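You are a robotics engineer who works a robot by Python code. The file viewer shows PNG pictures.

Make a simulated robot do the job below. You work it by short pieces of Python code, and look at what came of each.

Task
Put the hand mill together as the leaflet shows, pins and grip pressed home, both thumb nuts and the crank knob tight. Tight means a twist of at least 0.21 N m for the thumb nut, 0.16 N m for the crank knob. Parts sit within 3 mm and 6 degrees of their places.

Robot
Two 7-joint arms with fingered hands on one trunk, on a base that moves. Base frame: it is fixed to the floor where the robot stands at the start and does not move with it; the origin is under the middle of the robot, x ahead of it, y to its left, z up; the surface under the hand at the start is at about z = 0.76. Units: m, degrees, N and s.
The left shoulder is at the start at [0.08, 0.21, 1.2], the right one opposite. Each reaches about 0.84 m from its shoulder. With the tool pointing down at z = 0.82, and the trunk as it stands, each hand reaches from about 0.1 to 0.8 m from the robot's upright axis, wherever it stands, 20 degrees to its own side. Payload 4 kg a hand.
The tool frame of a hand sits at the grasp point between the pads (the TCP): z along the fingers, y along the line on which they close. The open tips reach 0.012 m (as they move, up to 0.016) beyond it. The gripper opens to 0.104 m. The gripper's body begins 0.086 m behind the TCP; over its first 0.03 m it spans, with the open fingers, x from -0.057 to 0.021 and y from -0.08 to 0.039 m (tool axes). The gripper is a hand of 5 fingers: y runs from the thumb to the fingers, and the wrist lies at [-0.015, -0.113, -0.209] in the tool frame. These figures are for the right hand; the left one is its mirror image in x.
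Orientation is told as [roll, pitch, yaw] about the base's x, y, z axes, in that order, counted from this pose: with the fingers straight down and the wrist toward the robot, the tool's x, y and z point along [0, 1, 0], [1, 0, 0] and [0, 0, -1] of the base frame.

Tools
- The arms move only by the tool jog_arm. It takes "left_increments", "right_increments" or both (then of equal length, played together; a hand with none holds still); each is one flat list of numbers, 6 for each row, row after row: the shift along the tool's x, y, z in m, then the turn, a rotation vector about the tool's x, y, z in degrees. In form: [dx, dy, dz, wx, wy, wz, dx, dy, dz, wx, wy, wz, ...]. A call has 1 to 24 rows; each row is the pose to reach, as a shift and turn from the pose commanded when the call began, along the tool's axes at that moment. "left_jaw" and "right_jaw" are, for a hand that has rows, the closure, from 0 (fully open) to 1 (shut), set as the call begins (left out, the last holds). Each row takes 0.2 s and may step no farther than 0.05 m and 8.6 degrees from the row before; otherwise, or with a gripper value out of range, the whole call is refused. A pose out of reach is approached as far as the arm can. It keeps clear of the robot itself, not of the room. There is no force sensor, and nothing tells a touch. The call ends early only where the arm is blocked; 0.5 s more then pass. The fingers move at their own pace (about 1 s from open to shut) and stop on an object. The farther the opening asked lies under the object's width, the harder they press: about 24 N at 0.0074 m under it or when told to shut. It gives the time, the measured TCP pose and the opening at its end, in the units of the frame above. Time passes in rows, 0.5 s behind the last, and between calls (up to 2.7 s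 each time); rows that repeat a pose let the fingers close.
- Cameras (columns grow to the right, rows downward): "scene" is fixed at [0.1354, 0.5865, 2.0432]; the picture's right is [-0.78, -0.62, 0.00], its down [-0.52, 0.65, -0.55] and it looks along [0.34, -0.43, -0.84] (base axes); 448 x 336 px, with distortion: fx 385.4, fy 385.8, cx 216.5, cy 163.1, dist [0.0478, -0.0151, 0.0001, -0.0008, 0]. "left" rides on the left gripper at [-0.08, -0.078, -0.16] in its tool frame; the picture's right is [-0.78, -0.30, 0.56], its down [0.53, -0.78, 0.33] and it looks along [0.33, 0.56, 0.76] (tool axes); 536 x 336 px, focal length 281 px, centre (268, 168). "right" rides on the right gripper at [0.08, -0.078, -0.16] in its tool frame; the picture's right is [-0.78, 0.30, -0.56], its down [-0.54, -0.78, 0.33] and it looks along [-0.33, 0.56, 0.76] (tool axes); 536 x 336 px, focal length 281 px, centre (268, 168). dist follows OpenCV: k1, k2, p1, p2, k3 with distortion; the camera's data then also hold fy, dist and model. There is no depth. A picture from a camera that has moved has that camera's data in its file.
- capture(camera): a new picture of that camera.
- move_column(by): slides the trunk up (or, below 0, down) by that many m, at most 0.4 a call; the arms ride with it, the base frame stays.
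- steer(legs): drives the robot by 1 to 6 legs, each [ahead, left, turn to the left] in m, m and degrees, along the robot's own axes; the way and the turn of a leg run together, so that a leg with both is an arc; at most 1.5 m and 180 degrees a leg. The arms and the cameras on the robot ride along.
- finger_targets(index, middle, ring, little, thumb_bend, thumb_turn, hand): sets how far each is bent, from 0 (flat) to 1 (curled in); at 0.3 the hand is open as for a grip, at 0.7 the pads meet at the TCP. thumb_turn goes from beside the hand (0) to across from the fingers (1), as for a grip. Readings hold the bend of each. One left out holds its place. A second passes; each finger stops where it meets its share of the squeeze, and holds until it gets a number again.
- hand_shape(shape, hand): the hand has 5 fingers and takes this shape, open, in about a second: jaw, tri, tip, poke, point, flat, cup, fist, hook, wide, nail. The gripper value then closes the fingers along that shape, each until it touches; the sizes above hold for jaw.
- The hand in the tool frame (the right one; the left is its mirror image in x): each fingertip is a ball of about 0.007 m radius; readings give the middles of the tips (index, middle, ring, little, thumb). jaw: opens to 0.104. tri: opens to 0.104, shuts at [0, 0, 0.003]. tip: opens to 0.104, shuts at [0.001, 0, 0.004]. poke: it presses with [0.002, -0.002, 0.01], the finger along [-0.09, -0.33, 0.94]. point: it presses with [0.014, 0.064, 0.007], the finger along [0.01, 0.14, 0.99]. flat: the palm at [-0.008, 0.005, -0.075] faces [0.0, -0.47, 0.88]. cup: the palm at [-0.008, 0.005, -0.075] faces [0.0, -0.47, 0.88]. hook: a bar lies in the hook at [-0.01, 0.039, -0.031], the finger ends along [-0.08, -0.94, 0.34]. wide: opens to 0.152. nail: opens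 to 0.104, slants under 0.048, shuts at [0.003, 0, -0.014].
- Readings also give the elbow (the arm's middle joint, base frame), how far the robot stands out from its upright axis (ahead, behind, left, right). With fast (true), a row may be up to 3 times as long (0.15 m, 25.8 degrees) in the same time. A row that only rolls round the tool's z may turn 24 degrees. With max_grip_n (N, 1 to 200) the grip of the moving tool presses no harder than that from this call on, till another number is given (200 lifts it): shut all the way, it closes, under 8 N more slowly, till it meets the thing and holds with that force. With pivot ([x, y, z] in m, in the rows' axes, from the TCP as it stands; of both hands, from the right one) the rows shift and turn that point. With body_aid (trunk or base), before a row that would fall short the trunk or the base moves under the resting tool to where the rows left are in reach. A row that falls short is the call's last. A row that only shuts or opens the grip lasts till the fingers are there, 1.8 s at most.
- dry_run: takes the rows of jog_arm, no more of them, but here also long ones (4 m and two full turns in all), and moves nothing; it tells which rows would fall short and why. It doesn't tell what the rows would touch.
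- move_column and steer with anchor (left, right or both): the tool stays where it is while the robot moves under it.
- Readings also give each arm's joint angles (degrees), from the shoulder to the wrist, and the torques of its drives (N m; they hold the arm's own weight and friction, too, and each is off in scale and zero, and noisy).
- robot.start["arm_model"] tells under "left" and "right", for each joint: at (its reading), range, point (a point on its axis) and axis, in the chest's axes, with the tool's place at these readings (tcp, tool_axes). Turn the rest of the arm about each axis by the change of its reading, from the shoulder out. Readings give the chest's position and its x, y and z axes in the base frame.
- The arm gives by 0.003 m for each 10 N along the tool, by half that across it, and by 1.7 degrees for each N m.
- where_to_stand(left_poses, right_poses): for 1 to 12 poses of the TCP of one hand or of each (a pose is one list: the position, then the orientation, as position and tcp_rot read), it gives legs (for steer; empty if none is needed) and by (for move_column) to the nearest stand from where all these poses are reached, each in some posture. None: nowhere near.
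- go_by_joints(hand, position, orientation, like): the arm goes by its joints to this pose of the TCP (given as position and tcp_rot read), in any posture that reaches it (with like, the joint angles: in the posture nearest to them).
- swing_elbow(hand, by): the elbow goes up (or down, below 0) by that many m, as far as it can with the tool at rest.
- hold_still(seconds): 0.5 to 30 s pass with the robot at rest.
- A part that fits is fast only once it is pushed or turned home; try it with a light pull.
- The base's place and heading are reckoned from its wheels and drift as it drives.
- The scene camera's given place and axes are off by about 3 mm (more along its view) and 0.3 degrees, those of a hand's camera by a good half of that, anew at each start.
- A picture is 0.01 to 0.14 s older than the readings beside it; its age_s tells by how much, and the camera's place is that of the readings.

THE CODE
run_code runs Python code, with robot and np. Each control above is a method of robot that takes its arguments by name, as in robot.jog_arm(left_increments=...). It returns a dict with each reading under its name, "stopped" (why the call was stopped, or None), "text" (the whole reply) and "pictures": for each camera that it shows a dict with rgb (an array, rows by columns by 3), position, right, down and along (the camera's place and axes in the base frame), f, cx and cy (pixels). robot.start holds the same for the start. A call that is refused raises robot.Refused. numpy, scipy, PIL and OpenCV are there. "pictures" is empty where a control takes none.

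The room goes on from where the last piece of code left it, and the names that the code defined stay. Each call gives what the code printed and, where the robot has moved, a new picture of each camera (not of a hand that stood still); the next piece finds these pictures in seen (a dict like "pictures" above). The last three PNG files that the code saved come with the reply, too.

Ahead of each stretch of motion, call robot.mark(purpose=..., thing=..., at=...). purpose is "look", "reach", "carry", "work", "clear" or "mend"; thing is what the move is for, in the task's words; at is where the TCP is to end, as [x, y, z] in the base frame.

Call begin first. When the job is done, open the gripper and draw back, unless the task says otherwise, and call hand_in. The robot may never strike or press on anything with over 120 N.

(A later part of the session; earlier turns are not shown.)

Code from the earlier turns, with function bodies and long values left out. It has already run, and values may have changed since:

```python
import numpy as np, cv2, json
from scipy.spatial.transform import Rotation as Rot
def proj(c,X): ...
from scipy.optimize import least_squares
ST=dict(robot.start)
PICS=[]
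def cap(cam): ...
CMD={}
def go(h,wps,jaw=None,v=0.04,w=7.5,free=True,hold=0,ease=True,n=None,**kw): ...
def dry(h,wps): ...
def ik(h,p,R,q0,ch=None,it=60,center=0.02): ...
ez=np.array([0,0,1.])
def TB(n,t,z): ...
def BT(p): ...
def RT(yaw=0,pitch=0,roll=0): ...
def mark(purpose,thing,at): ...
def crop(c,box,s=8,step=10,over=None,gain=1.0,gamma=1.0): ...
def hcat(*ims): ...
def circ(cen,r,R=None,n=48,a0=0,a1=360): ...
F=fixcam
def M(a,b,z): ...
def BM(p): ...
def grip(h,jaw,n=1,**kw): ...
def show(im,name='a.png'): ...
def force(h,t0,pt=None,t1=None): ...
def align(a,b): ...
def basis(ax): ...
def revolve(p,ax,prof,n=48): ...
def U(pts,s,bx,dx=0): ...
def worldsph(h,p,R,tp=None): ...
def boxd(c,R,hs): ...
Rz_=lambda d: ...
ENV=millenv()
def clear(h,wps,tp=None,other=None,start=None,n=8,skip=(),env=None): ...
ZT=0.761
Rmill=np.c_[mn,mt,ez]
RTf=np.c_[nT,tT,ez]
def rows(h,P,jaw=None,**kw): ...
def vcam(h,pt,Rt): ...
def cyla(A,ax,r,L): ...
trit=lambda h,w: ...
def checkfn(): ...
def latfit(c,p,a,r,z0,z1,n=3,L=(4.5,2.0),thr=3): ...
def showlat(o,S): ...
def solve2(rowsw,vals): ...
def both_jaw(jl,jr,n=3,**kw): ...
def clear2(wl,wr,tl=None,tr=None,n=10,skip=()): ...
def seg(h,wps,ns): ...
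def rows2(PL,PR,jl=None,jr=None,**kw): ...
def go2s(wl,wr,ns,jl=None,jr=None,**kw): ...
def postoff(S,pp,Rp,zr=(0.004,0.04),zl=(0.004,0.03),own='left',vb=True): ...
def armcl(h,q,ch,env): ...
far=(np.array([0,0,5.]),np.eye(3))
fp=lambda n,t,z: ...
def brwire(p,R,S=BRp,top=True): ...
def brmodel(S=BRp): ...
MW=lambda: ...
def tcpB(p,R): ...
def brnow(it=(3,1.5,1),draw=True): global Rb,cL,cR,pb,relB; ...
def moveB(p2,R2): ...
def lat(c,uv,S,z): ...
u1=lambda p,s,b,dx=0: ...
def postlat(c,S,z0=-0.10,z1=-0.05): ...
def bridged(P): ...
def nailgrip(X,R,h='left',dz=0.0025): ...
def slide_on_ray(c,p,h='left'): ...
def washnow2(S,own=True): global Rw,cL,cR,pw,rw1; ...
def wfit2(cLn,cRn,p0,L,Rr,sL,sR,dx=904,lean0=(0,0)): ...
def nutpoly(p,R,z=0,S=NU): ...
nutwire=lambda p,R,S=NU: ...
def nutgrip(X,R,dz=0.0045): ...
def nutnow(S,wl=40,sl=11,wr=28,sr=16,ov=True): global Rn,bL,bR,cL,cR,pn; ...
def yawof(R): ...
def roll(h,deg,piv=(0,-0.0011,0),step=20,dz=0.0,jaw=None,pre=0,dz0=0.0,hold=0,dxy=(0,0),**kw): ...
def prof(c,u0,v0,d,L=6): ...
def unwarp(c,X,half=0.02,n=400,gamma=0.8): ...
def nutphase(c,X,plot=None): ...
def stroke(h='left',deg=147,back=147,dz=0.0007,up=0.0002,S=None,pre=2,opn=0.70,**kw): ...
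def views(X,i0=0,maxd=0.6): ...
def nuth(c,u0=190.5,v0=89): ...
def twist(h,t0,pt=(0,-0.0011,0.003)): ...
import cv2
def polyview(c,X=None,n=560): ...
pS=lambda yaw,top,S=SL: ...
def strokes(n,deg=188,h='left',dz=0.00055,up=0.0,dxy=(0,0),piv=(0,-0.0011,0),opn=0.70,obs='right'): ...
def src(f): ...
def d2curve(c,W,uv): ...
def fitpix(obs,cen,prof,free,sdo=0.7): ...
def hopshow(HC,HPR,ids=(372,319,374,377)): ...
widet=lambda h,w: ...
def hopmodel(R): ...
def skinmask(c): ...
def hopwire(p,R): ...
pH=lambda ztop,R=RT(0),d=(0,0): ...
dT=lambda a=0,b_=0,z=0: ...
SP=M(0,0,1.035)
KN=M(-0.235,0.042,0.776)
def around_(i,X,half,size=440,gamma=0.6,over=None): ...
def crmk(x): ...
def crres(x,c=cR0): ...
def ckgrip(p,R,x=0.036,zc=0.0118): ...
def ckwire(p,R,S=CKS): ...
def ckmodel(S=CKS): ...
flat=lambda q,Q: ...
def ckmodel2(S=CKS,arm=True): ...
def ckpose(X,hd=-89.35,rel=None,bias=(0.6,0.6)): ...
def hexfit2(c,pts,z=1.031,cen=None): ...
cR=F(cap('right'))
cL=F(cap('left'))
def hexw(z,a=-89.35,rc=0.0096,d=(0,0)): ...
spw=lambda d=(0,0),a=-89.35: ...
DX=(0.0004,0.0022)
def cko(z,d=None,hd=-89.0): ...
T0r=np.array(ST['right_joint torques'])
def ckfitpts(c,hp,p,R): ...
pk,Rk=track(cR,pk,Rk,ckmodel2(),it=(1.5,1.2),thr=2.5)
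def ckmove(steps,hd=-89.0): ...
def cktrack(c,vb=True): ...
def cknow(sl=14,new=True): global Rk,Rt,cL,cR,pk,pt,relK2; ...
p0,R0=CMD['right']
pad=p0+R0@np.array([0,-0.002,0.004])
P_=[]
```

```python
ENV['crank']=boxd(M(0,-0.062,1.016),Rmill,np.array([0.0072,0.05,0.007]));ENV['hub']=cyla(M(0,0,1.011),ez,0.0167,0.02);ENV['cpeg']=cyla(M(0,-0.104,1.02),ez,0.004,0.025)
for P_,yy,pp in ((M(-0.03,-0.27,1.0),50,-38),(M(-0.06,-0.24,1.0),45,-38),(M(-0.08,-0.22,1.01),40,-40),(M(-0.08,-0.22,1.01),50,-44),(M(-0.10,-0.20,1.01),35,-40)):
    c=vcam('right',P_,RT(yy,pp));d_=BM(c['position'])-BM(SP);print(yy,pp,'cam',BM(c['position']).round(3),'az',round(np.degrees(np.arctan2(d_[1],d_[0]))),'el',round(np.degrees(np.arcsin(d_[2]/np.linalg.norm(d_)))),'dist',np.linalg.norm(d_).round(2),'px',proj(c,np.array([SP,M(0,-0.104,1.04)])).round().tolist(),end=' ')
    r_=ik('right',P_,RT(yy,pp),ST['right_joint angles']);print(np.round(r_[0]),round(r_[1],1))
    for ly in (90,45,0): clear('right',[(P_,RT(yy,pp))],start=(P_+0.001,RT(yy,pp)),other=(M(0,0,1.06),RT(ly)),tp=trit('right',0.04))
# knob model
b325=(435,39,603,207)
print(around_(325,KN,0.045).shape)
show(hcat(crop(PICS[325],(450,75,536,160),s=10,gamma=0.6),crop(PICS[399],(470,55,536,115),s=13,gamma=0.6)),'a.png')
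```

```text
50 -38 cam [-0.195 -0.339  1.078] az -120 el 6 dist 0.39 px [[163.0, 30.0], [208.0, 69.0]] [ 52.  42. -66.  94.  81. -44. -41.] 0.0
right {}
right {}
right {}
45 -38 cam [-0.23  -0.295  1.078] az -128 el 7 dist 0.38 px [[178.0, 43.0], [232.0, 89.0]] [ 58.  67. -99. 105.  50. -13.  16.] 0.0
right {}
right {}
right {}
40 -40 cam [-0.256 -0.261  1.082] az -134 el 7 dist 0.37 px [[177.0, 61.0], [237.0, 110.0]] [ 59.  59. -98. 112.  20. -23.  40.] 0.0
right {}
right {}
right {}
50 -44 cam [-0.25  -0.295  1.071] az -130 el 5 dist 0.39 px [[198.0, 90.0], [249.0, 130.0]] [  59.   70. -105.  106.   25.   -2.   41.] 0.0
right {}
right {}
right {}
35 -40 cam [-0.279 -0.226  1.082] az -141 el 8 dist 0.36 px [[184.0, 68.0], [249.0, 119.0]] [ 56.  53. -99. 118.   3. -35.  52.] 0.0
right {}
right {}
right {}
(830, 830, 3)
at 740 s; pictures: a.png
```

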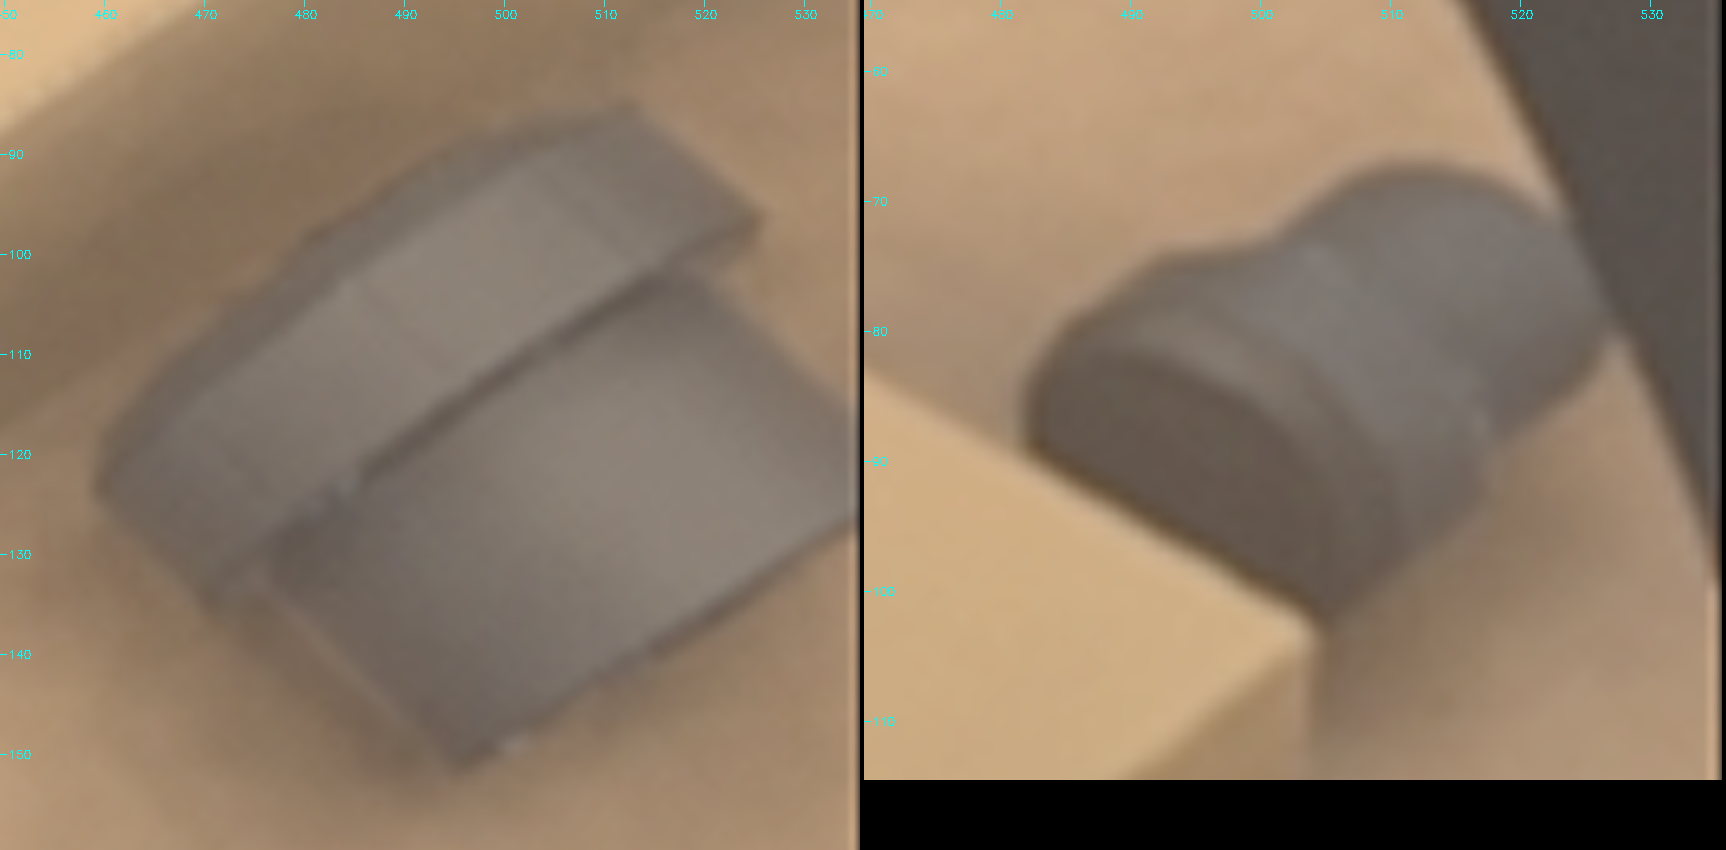

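```python
def cylsd(c,p,ax,r,z0,z1,uv):
    P=proj(c,revolve(p,ax,[(r,z0),(r,z1)],n=64));H=cv2.convexHull((P*8).astype(np.float32))
    return np.array([-cv2.pointPolygonTest(H,(float(a*8),float(b_*8)),True)/8 for a,b_ in uv])
bA=(450,75,536,160);bB=(470,55,536,115)
A_neck=U([(275,605),(360,690),(455,772),(600,688),(750,592),(845,530),(730,285),(790,345),(845,405)],10,bA)
A_head=U([(95,490),(150,550),(208,608),(640,103),(700,158),(762,213),(560,112),(110,440),(745,255)],10,bA)
A_cap=U([(200,330),(300,240),(420,160),(480,130)],10,bA)
B_neck=U([(1320-864,205),(1370-864,168),(1430-864,160),(1500-864,175),(1550-864,200),(1595-864,365),(1550-864,412),(1510-864,440)],13,bB)
B_head=U([(1165-864,255),(1220-864,243),(1120-864,285),(1480-864,510),(1430-864,548),(1490-864,460)],13,bB)
B_cap=U([(1020-864,420),(1035-864,360),(1070-864,318)],13,bB)
B_top=U([(1110-864,350),(1200-864,370),(1280-864,430),(1325-864,510),(1335-864,580)],13,bB)
def knmk(x): 
    az,el=np.radians(x[3:5]);return TB(*(x[:3]*1e-3)),dT(np.cos(az)*np.cos(el),np.sin(az)*np.cos(el),np.sin(el))
def knres(x):
    p,ax=knmk(x);r1,L1,r2,L2,r3,L3=x[5:11]*1e-3;o=x[11:13];r=[]
    for c,n_,h_,k_,of in ((PICS[325],A_neck,A_head,A_cap,0*o),(PICS[399],B_neck,B_head,B_cap,o)):
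        r+=[cylsd(c,p,ax,r1,0,L1,n_+of),cylsd(c,p,ax,r2,L1,L1+L2,h_+of),cylsd(c,p,ax,r3,L1+L2,L1+L2+L3,k_+of)]
    r.append(d2curve(PICS[399],circ(p+ax*(L1+L2+L3),r3,basis(ax),n=90),B_top+o))
    ce,se=np.cos(np.radians(x[4])),np.sin(np.radians(x[4]))
    return np.concatenate(r+[[(p[2]-r1*ce-ZT)*1000,(p[2]+L1*se-r2*0.985*ce-ZT)*1000],o*0.4])/0.4
s_=least_squares(knres,[380,285,773,-10,10,12,15,15.5,9,13,3,0,0],diff_step=None,x_scale=1.0,jac='3-point',method='trf',**{}) if False else least_squares(lambda y:knres(y),np.array([380,285,773,-10,10,12,15,15.5,9,13,3,0,0.]),jac=lambda y:np.array([(knres(y+d_)-knres(y-d_))/0.1 for d_ in np.eye(13)*0.05]).T,loss='soft_l1')
xk=s_.x;print(xk.round(1));print(np.sqrt(np.diag(np.linalg.inv(s_.jac.T@s_.jac))).round(2));print((s_.fun*0.4).round(1))
KP,KA=knmk(xk);KS=xk[5:11]*1e-3
def knwire(p,ax,S=None):
    r1,L1,r2,L2,r3,L3=KS if S is None else S;B=basis(ax);return [circ(p+ax*z_,r_,B) for r_,z_ in ((r1,0),(r2,L1),(r2,L1+L2),(r3,L1+L2+L3))]
show(hcat(crop(PICS[325],bA,s=10,gamma=0.6,over=knwire(KP,KA)),crop(PICS[399],bB,s=13,gamma=0.6,over=knwire(KP,KA))),'a.png')
```

```text
code382:2: RuntimeWarning: invalid value encountered in divide
  P=proj(c,W);A,B=P[:-1],P[1:];d=B-A;t_=np.clip(((uv[:,None]-A)*d).sum(2)/(d*d).sum(1),0,1);Q=A+t_[...,None]*d;D=np.linalg.norm(uv[:,None]-Q,axis=2);j=D.argmin(1);k=np.arange(len(uv))
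[388.2 284.6 773.1   2.9  12.5  12.6  15.2  15.9   9.6  13.8   1.9   4.7
   1.2]
[0.26 0.24 0.42 0.6  1.34 0.15 0.28 0.1  0.4  0.33 0.24 0.44 0.32]
[ 1.1  1.   0.8  0.1 -0.4 -0.4  0.4 -0.1 -0.9 -0.4 -0.2  0.2  0.4  0.2
  0.1  0.1 -0.1 -0.1 -0.8  0.1  0.2 -0.1 -0.8 -0.2 -0.   0.3  0.6 -0.7
 -0.4 -0.4 -0.2 -0.3 -0.1  0.3 -0.4  0.1 -0.4  0.9  2.2  0.2  0.2  0.3
  0.4 -0.6 -0.1  0.1  1.9  0.5]
at 740 s; pictures: a.png
```

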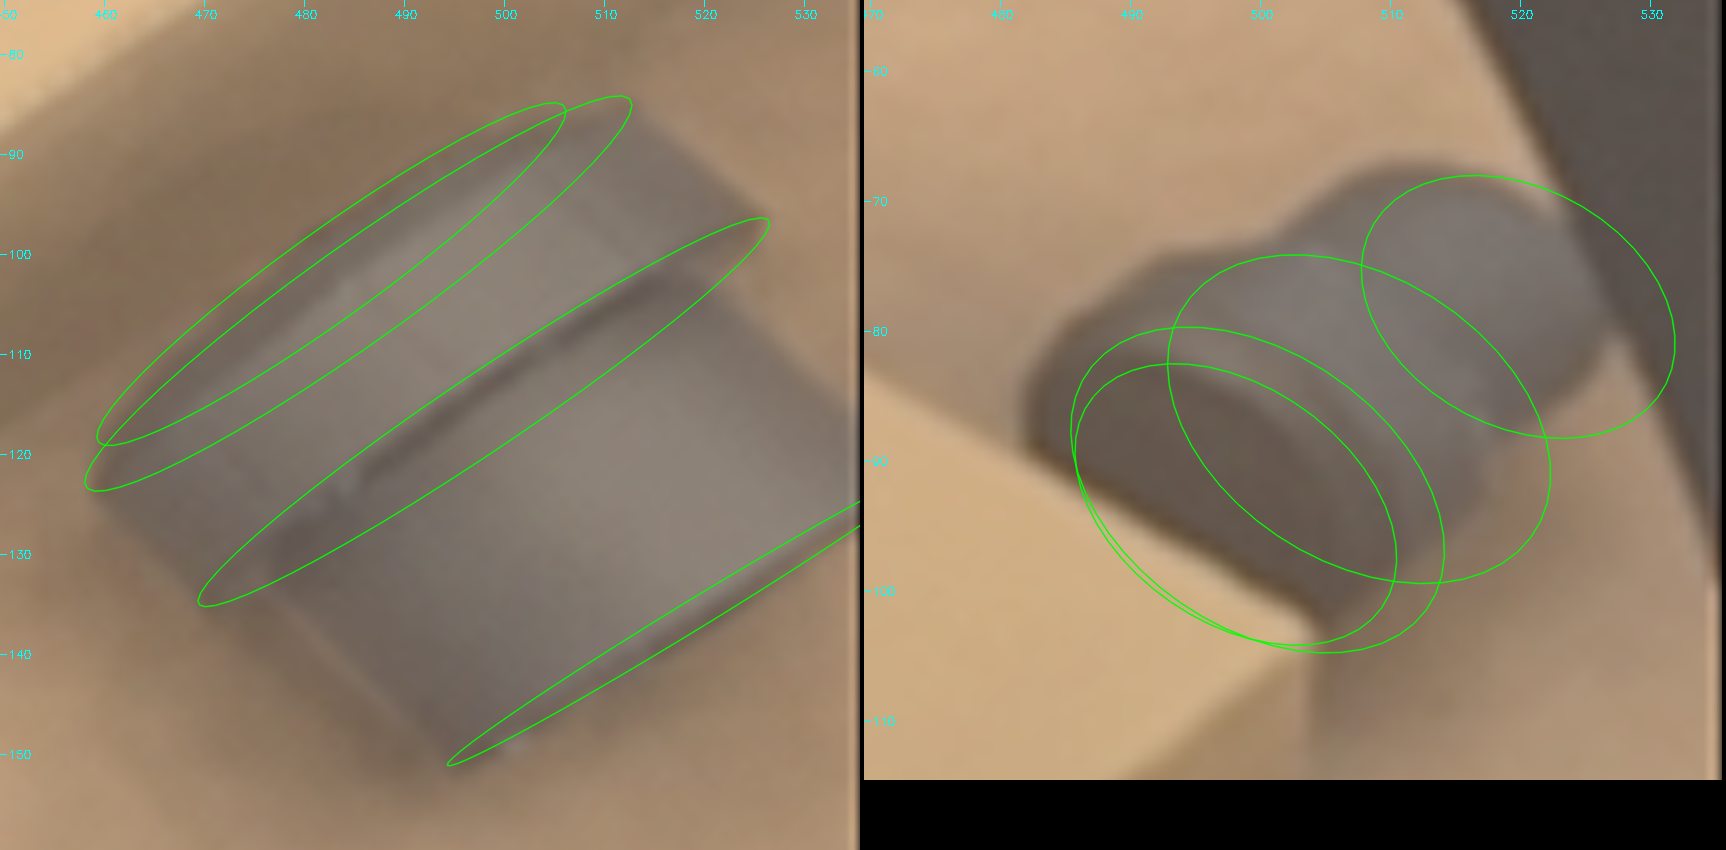

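```python
ENV['knob']=cyla(KP,KA,0.0158,0.027)
def Ry_(a): return Rot.from_euler('y',a,degrees=True).as_matrix()
def knpick(p,ax,sgn,lam,s=0.0165):
    """sgn=+1: index at the head; lam: lean of the wrist towards the head"""
    az=np.degrees(np.arctan2(*BT(ax)[[1,0]]));R=RT(az+90*sgn)@Ry_(-lam*sgn)
    return p+ax*s-R@np.array([0,-0.001,0.0035]),R
def knplace(rel,X,psi,sgn):
    R0_=RT(psi)@Ry_(70*sgn);Q=align(R0_@rel[1],ez);R=Q@R0_;return X-R@rel[0],R
for sgn in (1,-1):
    P_=knpick(KP,KA,sgn,10);print('tool z',BT(P_[1][:,2]).round(2),'x',BT(P_[1][:,0]).round(2));rel_=(P_[1].T@(KP-P_[0]),P_[1].T@KA);print(rel_)
    r_=ik('left',P_[0],P_[1],[-40,50,40,80,-60,-80,80] if sgn>0 else [10,40,0,80,40,-90,-80]);print(sgn,'pick',np.round(r_[0]),round(r_[1],2));q_=r_[0]
    clear('left',[P_],start=(P_[0]+0.05*ez,P_[1]),tp=trit('left',0.045),skip=('knob',),other=far)
    for psi in ((30,45,60,75) if sgn>0 else (-90,-75,-60,-45)):
        Q_=knplace(rel_,M(0,0,1.037),psi,sgn);r_=ik('left',Q_[0],Q_[1],q_);print('   psi',psi,BT(Q_[1][:,2]).round(2),np.round(r_[0]),round(r_[1],2),end=' ')
        clear('left',[Q_],start=(Q_[0]+0.02*ez,Q_[1]),tp=trit('left',0.045),other=far)
```

```text
tool z [ 0.17  0.01 -0.98] x [-0.98 -0.05 -0.17]
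(array([ 0.0165, -0.001 ,  0.0042]), array([-0.999 , -0.    , -0.0445]))
1 pick [ -38.   -2.   17.  102.  -38. -105.  109.] 0.0
left {'table': (7, np.float64(1.0), 27), 'block': (25, np.float64(1.0), 49)}
   psi 30 [ 0.5  -0.87 -0.04] [-15.  18.  41.  97.  60. -56.  25.] 0.0 left {'hopper': (5, np.float64(1.0), 39), 'hub': (13, np.float64(1.0), 27), 'spindle': (17, np.float64(1.0), 51), 'sleeve': (17, np.float64(1.0), 27), 'crank': (28, np.float64(1.0), 51)}
   psi 45 [ 0.71 -0.71 -0.04] [-15.   8.  26. 105.  38. -32.  50.] 0.0 left {'hopper': (5, np.float64(1.0), 39), 'hub': (13, np.float64(1.0), 27), 'spindle': (17, np.float64(1.0), 51), 'sleeve': (17, np.float64(1.0), 27), 'crank': (26, np.float64(1.0), 51)}
   psi 60 [ 0.87 -0.5  -0.04] [-28.   5.  26. 108. -20. -26. 104.] 0.0 left {'hopper': (5, np.float64(1.0), 39), 'hub': (13, np.float64(1.0), 27), 'spindle': (17, np.float64(1.0), 51), 'sleeve': (17, np.float64(1.0), 27), 'crank': (24, np.float64(1.0), 51)}
   psi 75 [ 0.96 -0.26 -0.04] [-42.   9.  29. 105. -62. -41. 139.] 0.0 left {'hopper': (5, np.float64(1.0), 39), 'hub': (13, np.float64(1.0), 27), 'spindle': (17, np.float64(1.0), 51), 'sleeve': (17, np.float64(1.0), 27), 'crank': (23, np.float64(1.0), 51)}
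tool z [ 0.17  0.01 -0.98] x [0.98 0.05 0.17]
(array([-0.0165, -0.001 ,  0.0042]), array([ 0.999 ,  0.    , -0.0445]))
-1 pick [  38.    4.  -12.   97.   40. -105. -107.] 0.0
left {'table': (7, np.float64(1.0), 19), 'block': (18, np.float64(1.0), 25)}
   psi -90 [ 1.   -0.   -0.04] [  36.   17.  -23.  103.   72.  -54. -141.] 0.0 left {'hub': (13, np.float64(1.0), 19), 'crank': (15, np.float64(1.0), 18), 'spindle': (17, np.float64(1.0), 51), 'sleeve': (18, np.float64(1.0), 19)}
   psi -75 [ 0.96  0.26 -0.04] [  32.   11.  -29.  110.   45.  -38. -122.] 0.0 left {'hub': (13, np.float64(1.0), 19), 'crank': (14, np.float64(1.0), 17), 'spindle': (17, np.float64(1.0), 51), 'sleeve': (18, np.float64(1.0), 19)}
   psi -60 [ 0.87  0.5  -0.04] [ 14.   9. -23. 111.  -2. -32. -83.] 0.0 left {'hub': (13, np.float64(1.0), 19), 'crank': (14, np.float64(1.0), 15), 'spindle': (17, np.float64(1.0), 51), 'sleeve': (18, np.float64(1.0), 19)}
   psi -45 [ 0.71  0.71 -0.04] [  8.  15. -31. 106. -44. -44. -44.] 0.0 left {'hub': (13, np.float64(1.0), 19), 'crank': (14, np.float64(1.0), 15), 'spindle': (17, np.float64(1.0), 51), 'sleeve': (18, np.float64(1.0), 19), 'cpeg': (28, np.float64(1.0), 14)}
at 740 s; pictures: none, as the robot has not moved
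```

```python
def knpick(p,ax,sgn,lam,s=0.0165,pitch=0):
    """sgn=+1: index at the head; lam: lean of the wrist towards the head; pitch: turn about the knob's axis"""
    az=np.degrees(np.arctan2(*BT(ax)[[1,0]]));R=RT(az+90*sgn)@Ry_(lam*sgn);R=Rot.from_rotvec(ax*np.radians(pitch)).as_matrix()@R
    return p+ax*s-R@np.array([0,-0.001,0.0035]),R
for sgn in (1,-1):
  for lam,pit in ((0,0),(5,0),(0,-10*sgn),(5,-15*sgn),(0,10*sgn)):
    P_=knpick(KP,KA,sgn,lam,pitch=pit);rel_=(P_[1].T@(KP-P_[0]),P_[1].T@KA)
    r_=ik('left',P_[0],P_[1],[-40,10,20,100,-40,-100,100] if sgn>0 else [35,5,-10,97,40,-100,-100]);print(sgn,lam,pit,'z',BT(P_[1][:,2]).round(2),'pick',np.round(r_[0]),round(r_[1],2),end=' ');q_=r_[0]
    clear('left',[P_],start=(P_[0]+0.05*ez,P_[1]),tp=trit('left',0.045),skip=('knob',),other=far)
    for psi in ((45,) if sgn>0 else (-75,)):
        Q_=knplace(rel_,M(0,0,1.037),psi,sgn);r_=ik('left',Q_[0],Q_[1],q_);print('      psi',psi,BT(Q_[1][:,2]).round(2),np.round(r_[0]),round(r_[1],2),end=' ')
        clear('left',[Q_],start=(Q_[0]+0.02*ez,Q_[1]),tp=trit('left',0.045),other=far)
```

```text
1 0 0 z [ 0.  0. -1.] pick [ -72.    8.   59.   96.  -45. -107.   95.] 0.01 left {'table': (8, np.float64(1.0), 19), 'block': (22, np.float64(1.0), 49)}
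      psi 45 [ 0.69 -0.69 -0.22] [-40.  19.  58. 109.  26. -50.  44.] 0.0 left {'hub': (13, np.float64(1.0), 27), 'hopper': (14, np.float64(1.0), 39), 'spindle': (17, np.float64(1.0), 51), 'sleeve': (18, np.float64(1.0), 27), 'crank': (26, np.float64(1.0), 51)}
1 5 0 z [-0.09 -0.   -1.  ] pick [-79.  25.  82.  93. -63. -97.  81.] 0.04 left {'table': (7, np.float64(1.0), 19), 'block': (21, np.float64(1.0), 49)}
      psi 45 [ 0.67 -0.67 -0.3 ] [-46.  29.  68. 110.  19. -58.  36.] 0.0 left {'hub': (13, np.float64(1.0), 27), 'spindle': (17, np.float64(1.0), 51), 'sleeve': (18, np.float64(1.0), 27), 'hopper': (19, np.float64(1.0), 39), 'crank': (26, np.float64(1.0), 51)}
1 0 -10 z [ 0.01 -0.17 -0.99] pick [ -49.    3.   39.  101.  -30. -107.   92.] 0.0 left {'table': (3, np.float64(1.0), 19), 'block': (26, np.float64(1.0), 49)}
      psi 45 [ 0.69 -0.69 -0.22] [-28.  15.  43. 109.  26. -48.  50.] 0.0 left {'hub': (13, np.float64(1.0), 27), 'hopper': (14, np.float64(1.0), 39), 'spindle': (17, np.float64(1.0), 51), 'sleeve': (18, np.float64(1.0), 27), 'crank': (26, np.float64(1.0), 51)}
1 5 -15 z [-0.08 -0.25 -0.96] pick [ -72.   19.   79.  100.  -42. -101.   72.] 0.01 left {'table': (0, np.float64(1.0), 19), 'block': (26, np.float64(1.0), 49)}
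      psi 45 [ 0.67 -0.67 -0.3 ] [-45.  28.  67. 110.  19. -58.  36.] 0.0 left {'hub': (13, np.float64(1.0), 27), 'spindle': (17, np.float64(1.0), 51), 'sleeve': (18, np.float64(1.0), 27), 'hopper': (19, np.float64(1.0), 39), 'crank': (26, np.float64(1.0), 51)}
1 0 10 z [-0.01  0.17 -0.99] pick [ -84.   19.   76.   89.  -65. -101.   96.] 0.03 left {'table': (3, np.float64(1.0), 51), 'block': (20, np.float64(1.0), 48)}
      psi 45 [ 0.69 -0.69 -0.22] [-45.  23.  65. 109.  26. -52.  39.] 0.0 left {'hub': (13, np.float64(1.0), 27), 'hopper': (14, np.float64(1.0), 39), 'spindle': (17, np.float64(1.0), 51), 'sleeve': (18, np.float64(1.0), 27), 'crank': (26, np.float64(1.0), 51)}
-1 0 0 z [ 0.  0. -1.] pick [  75.   20.  -65.   90.   56. -100.  -90.] 0.0 left {'table': (8, np.float64(1.0), 19), 'block': (14, np.float64(1.0), 31)}
      psi -75 [ 0.94  0.25 -0.22] [ 53.  25. -57. 111.  36. -44. -92.] 0.0 left {'hub': (13, np.float64(1.0), 19), 'crank': (15, np.float64(1.0), 19), 'spindle': (17, np.float64(1.0), 51), 'sleeve': (18, np.float64(1.0), 19)}
-1 5 0 z [-0.09 -0.   -1.  ] pick [  69.   24.  -63.   86.   58. -101.  -86.] 0.04 left {'table': (8, np.float64(1.0), 27), 'block': (11, np.float64(1.0), 31)}
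      psi -75 [ 0.92  0.25 -0.3 ] [ 50.  28. -53. 111.  36. -50. -86.] 0.0 left {'hub': (13, np.float64(1.0), 19), 'crank': (15, np.float64(1.0), 19), 'spindle': (17, np.float64(1.0), 51), 'sleeve': (18, np.float64(1.0), 19)}
-1 0 10 z [-0.01  0.17 -0.99] pick [  67.   15.  -58.   95.   41. -102.  -85.] 0.02 left {'table': (3, np.float64(1.0), 19), 'block': (10, np.float64(1.0), 31)}
      psi -75 [ 0.94  0.25 -0.22] [ 51.  24. -54. 111.  36. -44. -93.] 0.0 left {'hub': (13, np.float64(1.0), 19), 'crank': (15, np.float64(1.0), 19), 'spindle': (17, np.float64(1.0), 51), 'sleeve': (18, np.float64(1.0), 19)}
-1 5 15 z [-0.11  0.24 -0.96] pick [  66.   22.  -67.   93.   44. -100.  -74.] 0.03 left {'table': (0, np.float64(1.0), 27), 'block': (4, np.float64(1.0), 31)}
      psi -75 [ 0.92  0.25 -0.3 ] [ 51.  29. -55. 111.  36. -49. -85.] 0.01 left {'hub': (13, np.float64(1.0), 19), 'crank': (15, np.float64(1.0), 19), 'spindle': (17, np.float64(1.0), 51), 'sleeve': (18, np.float64(1.0), 19)}
-1 0 -10 z [ 0.01 -0.17 -0.99] pick [  77.   24.  -66.   83.   68. -100.  -96.] 0.02 left {'table': (3, np.float64(1.0), 51), 'block': (18, np.float64(1.0), 25)}
      psi -75 [ 0.94  0.25 -0.22] [ 53.  25. -57. 111.  36. -44. -91.] 0.0 left {'hub': (13, np.float64(1.0), 19), 'crank': (15, np.float64(1.0), 19), 'spindle': (17, np.float64(1.0), 51), 'sleeve': (18, np.float64(1.0), 19)}
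at 740 s; pictures: none, as the robot has not moved
```

```python
q_=ST['right_joint angles'];print(q_)
for lam in (0,6):
    P_=knpick(KP,KA,1,lam);rel_=(P_[1].T@(KP-P_[0]),P_[1].T@KA)
    r_=ik('right',P_[0],P_[1],[20,40,-60,80,70,-60,-40]);print(lam,'pick',np.round(r_[0]),round(r_[1],2),end=' ');q1_=r_[0]
    clear('right',[P_],start=(P_[0]+0.05*ez,P_[1]),tp=trit('right',0.045),skip=('knob',))
    for psi in (80,95,110,125):
        Q_=knplace(rel_,M(0,0,1.037),psi,1);r_=ik('right',Q_[0],Q_[1],q1_);c=vcam('right',*Q_);print('   psi',psi,BT(Q_[1][:,2]).round(2),np.round(r_[0]),round(r_[1],2),'cam',BM(c['position']).round(3),proj(c,np.array([M(0,0,1.045),M(0,0,1.031)])).round().tolist(),end=' ')
        clear('right',[Q_],start=(Q_[0]+0.02*ez,Q_[1]),tp=trit('right',0.045))
```

```text
[-29.7, 90.6, -87.1, 32.5, 46.0, -86.6, 63.6]
0 pick [-17.  47. -65.  58.  61. -52. -32.] 0.0 right {'table': (8, np.float64(1.0), 19), 'block': (23, np.float64(1.0), 33)}
   psi 80 [ 0.96 -0.17 -0.22] [-12.  57. -67.  77. -17. -54. -15.] 0.0 cam [-0.188 -0.043  1.011] [[248.0, 216.0], [230.0, 208.0]] right {'hub': (13, np.float64(1.0), 19), 'spindle': (17, np.float64(1.0), 51), 'sleeve': (18, np.float64(1.0), 19), 'crank': (23, np.float64(1.0), 51)}
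   psi 95 [ 0.97  0.09 -0.22] [ -5.  50. -59.  82.  -0. -36. -41.] 0.0 cam [-0.171 -0.09   1.011] [[248.0, 216.0], [230.0, 208.0]] right {'hub': (13, np.float64(1.0), 19), 'spindle': (17, np.float64(1.0), 51), 'sleeve': (18, np.float64(1.0), 19), 'crank': (23, np.float64(1.0), 51)}
   psi 110 [ 0.92  0.33 -0.22] [  7.  58. -71.  80.  37. -22. -65.] 0.0 cam [-0.141 -0.131  1.011] [[248.0, 216.0], [230.0, 208.0]] right {'hub': (13, np.float64(1.0), 19), 'spindle': (17, np.float64(1.0), 51), 'sleeve': (18, np.float64(1.0), 19), 'crank': (23, np.float64(1.0), 51)}
   psi 125 [ 0.8   0.56 -0.22] [   2.   50.  -48.   72.   83.  -38. -127.] 0.0 cam [-0.103 -0.163  1.011] [[248.0, 216.0], [230.0, 208.0]] right {'hub': (13, np.float64(1.0), 19), 'spindle': (17, np.float64(1.0), 51), 'sleeve': (18, np.float64(1.0), 19), 'crank': (24, np.float64(1.0), 50)}
6 pick [-19.  49. -63.  52.  69. -54. -37.] 0.0 right {'table': (8, np.float64(1.0), 27), 'block': (18, np.float64(1.0), 33)}
   psi 80 [ 0.93 -0.16 -0.32] [-12.  59. -64.  77.  -8. -56. -17.] 0.0 cam [-0.192 -0.042  1.03 ] [[248.0, 217.0], [229.0, 209.0]] right {'hub': (13, np.float64(1.0), 19), 'spindle': (17, np.float64(1.0), 51), 'sleeve': (18, np.float64(1.0), 19), 'crank': (23, np.float64(1.0), 51)}
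   psi 95 [ 0.94  0.08 -0.32] [ -5.  53. -58.  81.   9. -41. -42.] 0.0 cam [-0.174 -0.09   1.03 ] [[248.0, 217.0], [229.0, 209.0]] right {'hub': (13, np.float64(1.0), 19), 'spindle': (17, np.float64(1.0), 51), 'sleeve': (18, np.float64(1.0), 19), 'crank': (23, np.float64(1.0), 51)}
   psi 110 [ 0.89  0.32 -0.32] [  4.  57. -63.  79.  45. -31. -73.] 0.0 cam [-0.145 -0.132  1.03 ] [[248.0, 217.0], [229.0, 209.0]] right {'hub': (13, np.float64(1.0), 19), 'spindle': (17, np.float64(1.0), 51), 'sleeve': (18, np.float64(1.0), 19), 'crank': (23, np.float64(1.0), 51)}
   psi 125 [ 0.78  0.54 -0.32] [   2.   55.  -50.   71.   81.  -41. -118.] 0.0 cam [-0.106 -0.165  1.03 ] [[248.0, 217.0], [229.0, 209.0]] right {'hub': (13, np.float64(1.0), 19), 'spindle': (17, np.float64(1.0), 51), 'sleeve': (18, np.float64(1.0), 19), 'crank': (24, np.float64(1.0), 51)}
at 740 s; pictures: none, as the robot has not moved
```

```python
p0,R0=CMD['right'];PK=knpick(KP,KA,1,3)
wr=[(p0+0.03*ez+dT(0,-0.004),RT(-3)),(M(-0.07,-0.045,1.065),RT(12)),(TB(0.45,0.235,0.99),RT(55)),(PK[0]+0.09*ez+dT(0,-0.01),RT(88)),(PK[0]+0.04*ez,PK[1])]
clear('right',wr,tp=trit('right',0.045))
So=worldsph('left',*CMD['left'],trit('left',0.1))
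for P_ in wr:
    S_=worldsph('right',P_[0],P_[1],trit('right',0.045));print(round((np.linalg.norm(S_[:,None,:3]-So[None,:,:3],axis=2)-So[None,:,3]-S_[:,None,3]).min(),3),end=' ')
print(dry('right',wr+[PK])['text'][:100])
```

```text
right {'crank': (11, np.float64(0.12), 51), 'hopper': (13, np.float64(0.12), 51), 'hub': (15, np.float64(0.12), 51), 'spindle': (19, np.float64(1.38), 19), 'sleeve': (21, np.float64(0.12), 51), 'knob': (25, np.float64(5.0), 51)}
0.149 0.145 0.068 0.078 0.079 every row is in reach
right fingertips at the last pose, as now bent (base frame): [[0.473, 0.131, 0.776], [0.491, 0.128, 0.775], [0.506, 0.107, 0.844], [0.517, 0.101, 0.848], [0.474, 0.105, 0.776]]
every row is in reach
right fingertips at the last pose, as now bent (base frame): [[0.473, 0.131, 0
at 740 s; pictures: scene
```

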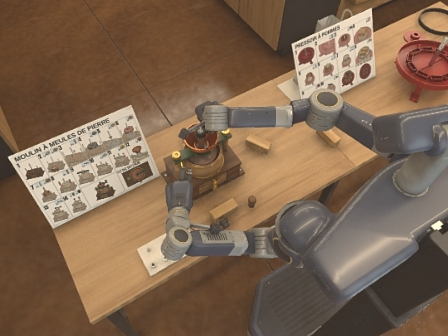

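```python
mark('clear','crank',wr[0][0])
grip('right',0.60,1,max_grip_n=12)
mark('reach','crank knob',PK[0])
go('right',[wr[0]+(0.015,)]+wr[1:-1]+[wr[-1]+(0.02,)],hold=1)
cR=F(cap('right'));cL=F(cap('left'))
KC=KP+KA*0.014
show(hcat(around_(cR,KC,0.035,over=knwire(KP,KA)),around_(cR,KC,0.035)),'a.png')
ckl=ckwire(M(DX[0],DX[1],1.011),RTf@Rz_(-89))
show(crop(cL,(265,15,385,125),s=9,gamma=0.7,over=ckl),'b.png')
```

```text
right grip w 0.0416 bend [0.54, 0.54, 0.95, 0.97, 0.54, 1.0] err [ 0.  -0.   0.1] t 742.0
[[ 0.0086  0.0282  0.0042]
 [-0.0083  0.0284  0.0034]
 [-0.0249 -0.0075 -0.0554]
 [-0.0355 -0.0076 -0.0632]
 [-0.0001 -0.029   0.0029]]
Traceback (most recent call last):
  File "code433", line 4, in <module>
    go('right',[wr[0]+(0.015,)]+wr[1:-1]+[wr[-1]+(0.02,)],hold=1)
    ~~^^^^^^^^^^^^^^^^^^^^^^^^^^^^^^^^^^^^^^^^^^^^^^^^^^^^^^^^^^^
TypeError: 'float' object is not callable
at 742 s; pictures: scene, right
```

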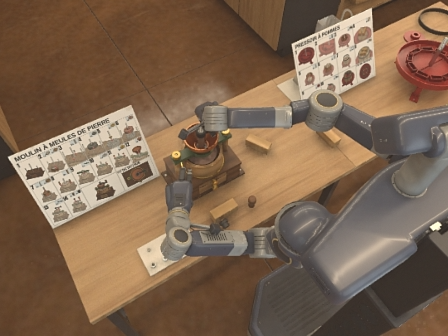

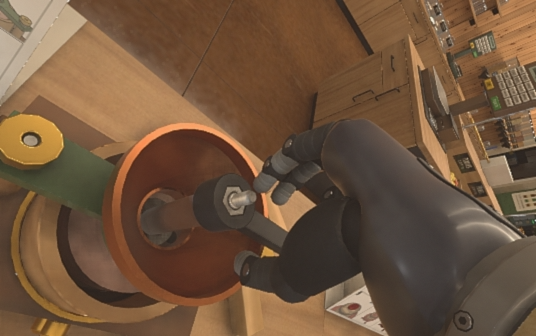

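```python
checkfn()
go('right',[wr[0]+(0.015,)]+wr[1:-1]+[wr[-1]+(0.02,)],hold=1)
cR=F(cap('right'));cL=F(cap('left'))
KC=KP+KA*0.014
show(hcat(around_(cR,KC,0.035,over=knwire(KP,KA)),around_(cR,KC,0.035)),'a.png')
ckl=ckwire(M(DX[0],DX[1],1.011),RTf@Rz_(-89))
show(crop(cL,(265,15,385,125),s=9,gamma=0.7,over=ckl),'b.png')
```

```text
restored PK
restored ang
right T [0.4023 0.2856 0.8206] w 0.0416 err mm [-2.2 -0.8  0.4] deg [-0.3 -0.3 -0.1] t 746.2
pic 440 right
pic 441 left
at 746 s; pictures: scene, right, a.png, b.png
```

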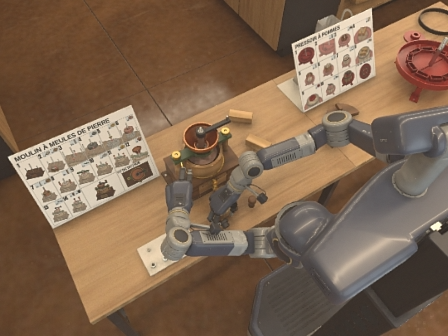

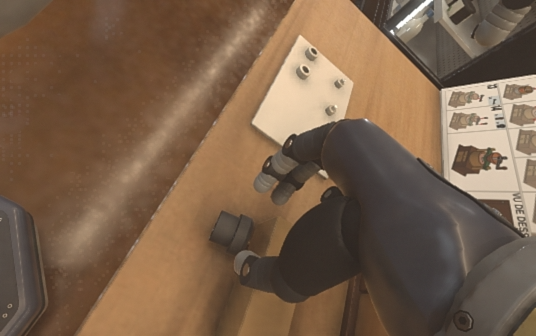

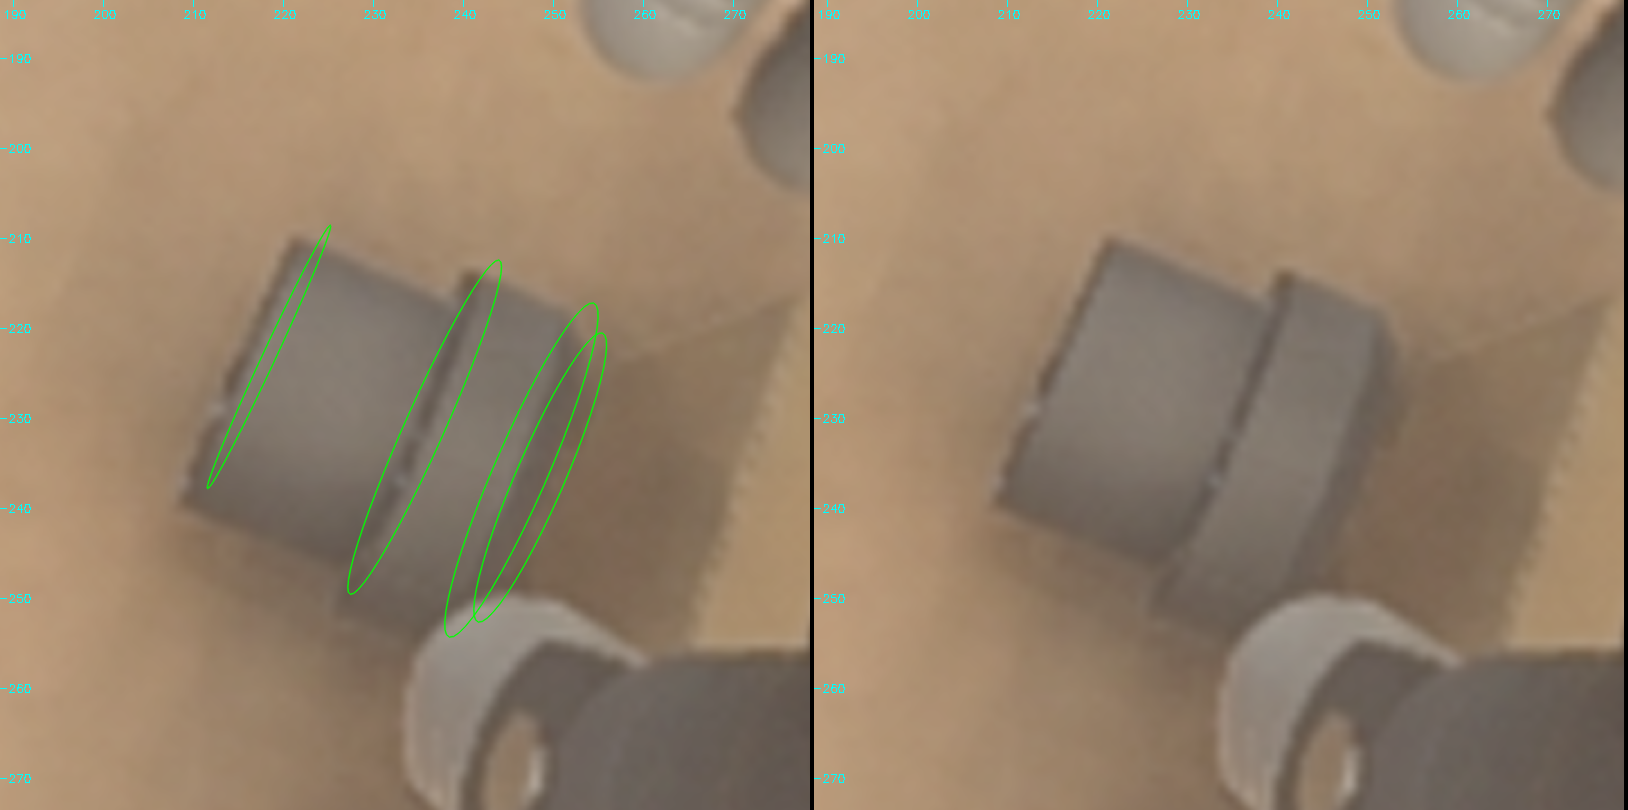

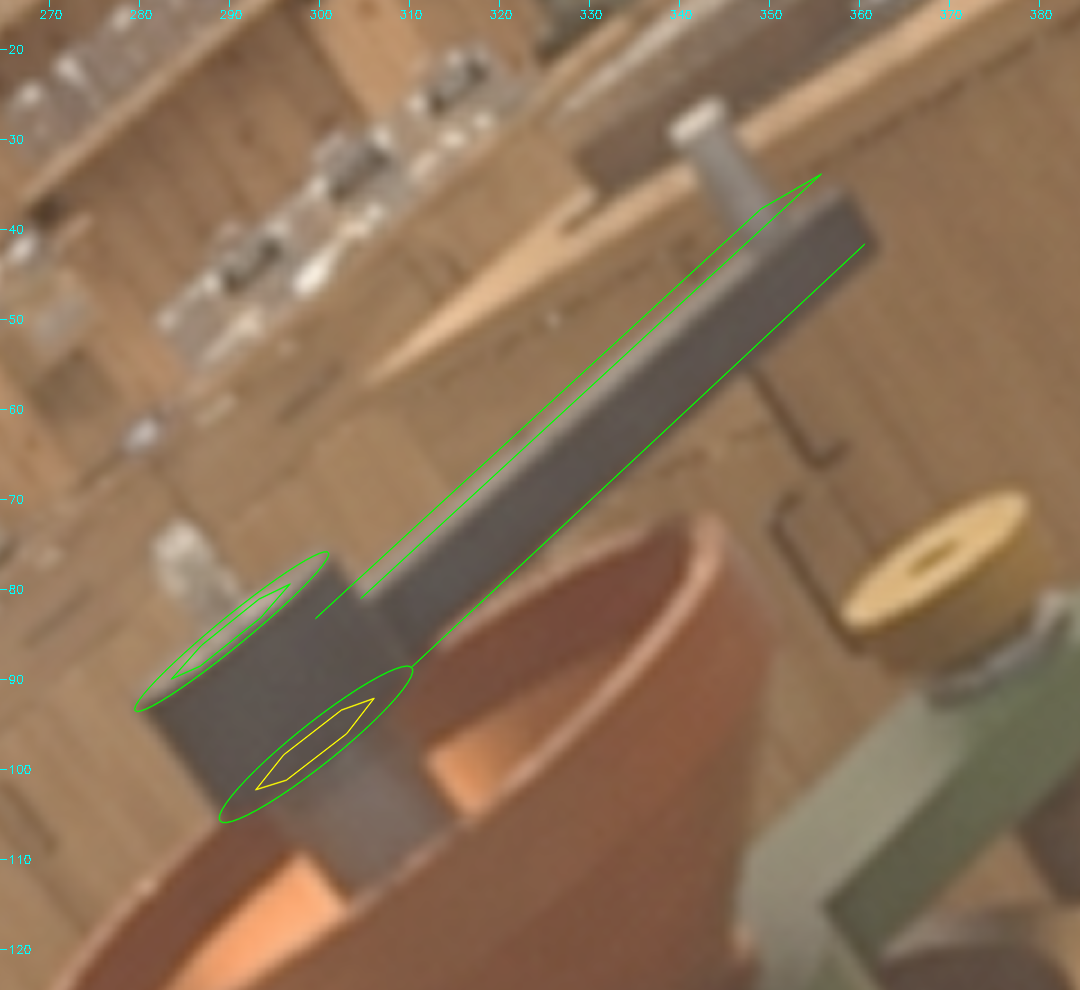

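```python
cK=cR;bC=(200,202,262,262);show(crop(cK,bC,s=16,gamma=0.55),'a.png')
```

```text
at 746 s; pictures: a.png
```

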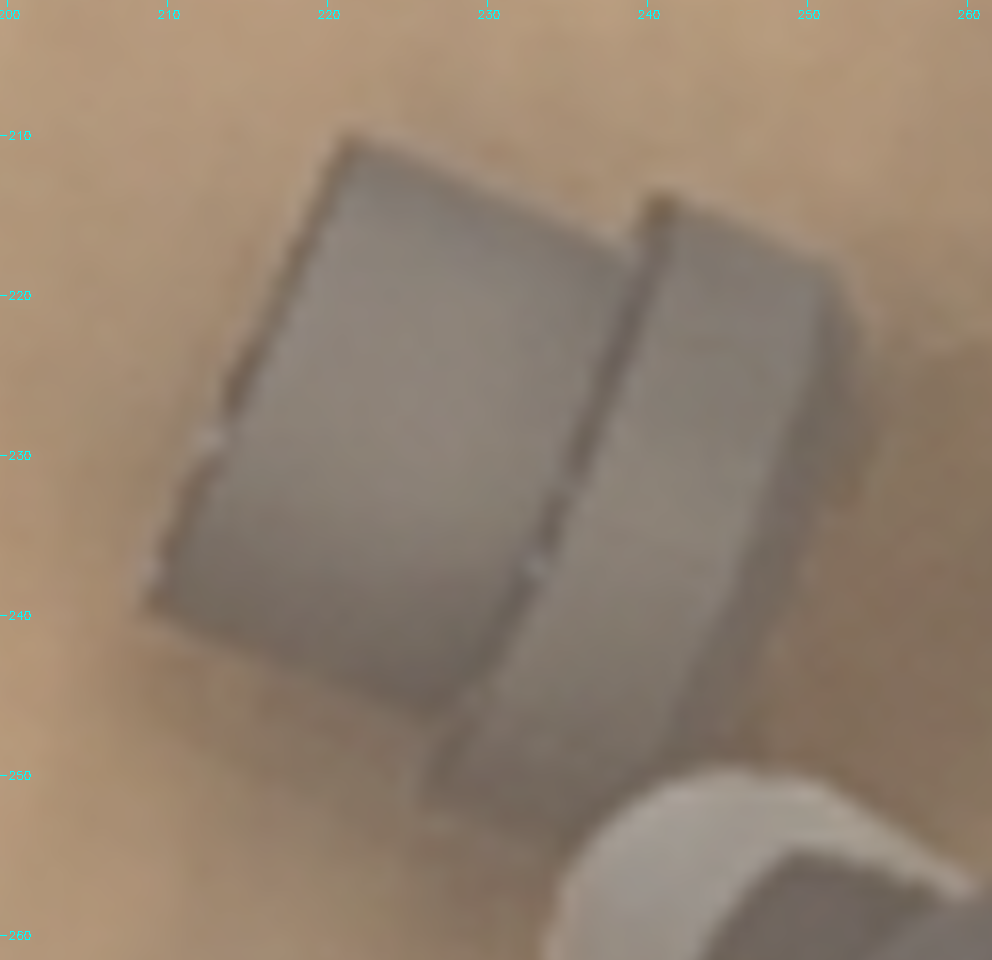

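```python
C_neck=U([(345,132),(480,188),(620,250),(285,255),(222,385),(175,505),(138,610),(260,660),(400,712)],16,bC)
C_head=U([(655,192),(740,228),(825,265),(418,798),(480,820),(545,836),(636,225),(430,750)],16,bC)
C_cap=U([(868,340),(868,420),(822,550),(770,660),(730,740)],16,bC)
C_rim=U([(672,215),(628,370),(560,550),(495,680)],16,bC);A_rim=U([(690,250),(560,328),(450,398),(365,458),(270,530)],10,bA)
C_rim2=U([(828,300),(800,420),(745,560),(695,680)],16,bC);A_rim2=U([(540,160),(440,225),(345,285),(200,395)],10,bA)
def nearsd(c,p,ax,r,z,uv):
    B=basis(ax);v=c['position']-(p+ax*z);a0=np.degrees(np.arctan2(v@B[:,1],v@B[:,0]));return d2curve(c,circ(p+ax*z,r,B,n=60,a0=a0-88,a1=a0+88),uv)
def knres(x):
    p,ax=knmk(x);r1,L1,r2,L2,r3,L3=x[5:11]*1e-3;o=x[11:13];r=[]
    for c,n_,h_,k_,ra,rb,of in ((PICS[325],A_neck,A_head,A_cap,A_rim,A_rim2,o),(cK,C_neck,C_head,C_cap,C_rim,C_rim2,0*o)):
        r+=[cylsd(c,p,ax,r1,0,L1,n_+of),cylsd(c,p,ax,r2,L1,L1+L2,h_+of),cylsd(c,p,ax,r3,L1+L2,L1+L2+L3,k_+of)*0.6,nearsd(c,p,ax,r2,L1,ra+of),nearsd(c,p,ax,r2,L1+L2,rb+of)]
    ce,se=np.cos(np.radians(x[4])),np.sin(np.radians(x[4]))
    return np.concatenate(r+[[(p[2]+L1*se-r2*0.985*ce-ZT)*1000],o*0.15])/0.4
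def numfit(f,x0,h=0.05): return least_squares(f,np.array(x0,float),jac=lambda y:np.array([(f(y+d_)-f(y-d_))/(2*h) for d_ in np.eye(len(y))*h]).T,loss='soft_l1')
s_=numfit(knres,np.r_[xk[:11],0,0]);xk=s_.x;print(xk.round(1));print(np.sqrt(np.diag(np.linalg.inv(s_.jac.T@s_.jac))).round(2));print((s_.fun*0.4).round(1))
KP,KA=knmk(xk);KS=xk[5:11]*1e-3;print('foot edge over table',(KP[2]-KS[0]*np.cos(np.radians(xk[4]))-ZT)*1000)
show(hcat(crop(PICS[325],bA,s=10,gamma=0.6,over=knwire(KP,KA)),crop(cK,bC,s=14,gamma=0.6,over=knwire(KP,KA))),'a.png')
```

```text
[386.7 282.4 772.    4.2  14.4  12.6  16.1  15.9   8.5  13.1   3.4   4.9
  -0.5]
[0.27 0.23 0.47 0.44 0.51 0.11 0.31 0.13 0.17 1.55 0.4  0.66 0.45]
[ 0.6  0.6 -0.2 -0.5 -0.9 -1.1  0.3 -0.3 -1.2 -0.1 -1.   0.2  0.6  0.2
 -0.   2.3  2.1  0.8 -0.5  0.  -0.  -0.3 -0.2 -0.1  0.2  0.2  0.2 -0.9
 -1.1 -0.7 -0.5  0.4 -0.  -0.3  0.6  1.   0.7  0.4  0.1 -0.1  0.6 -0.3
 -0.1  0.2 -0.1 -0.6  0.4 -0.2  0.1  0.5  0.3  0.1  0.   0.   0.3  0.5
  0.1  0.2  0.5  0.2  0.3 -0.2  0.7 -0.1]
foot edge over table -1.1604328100630612
at 746 s; pictures: a.png
```

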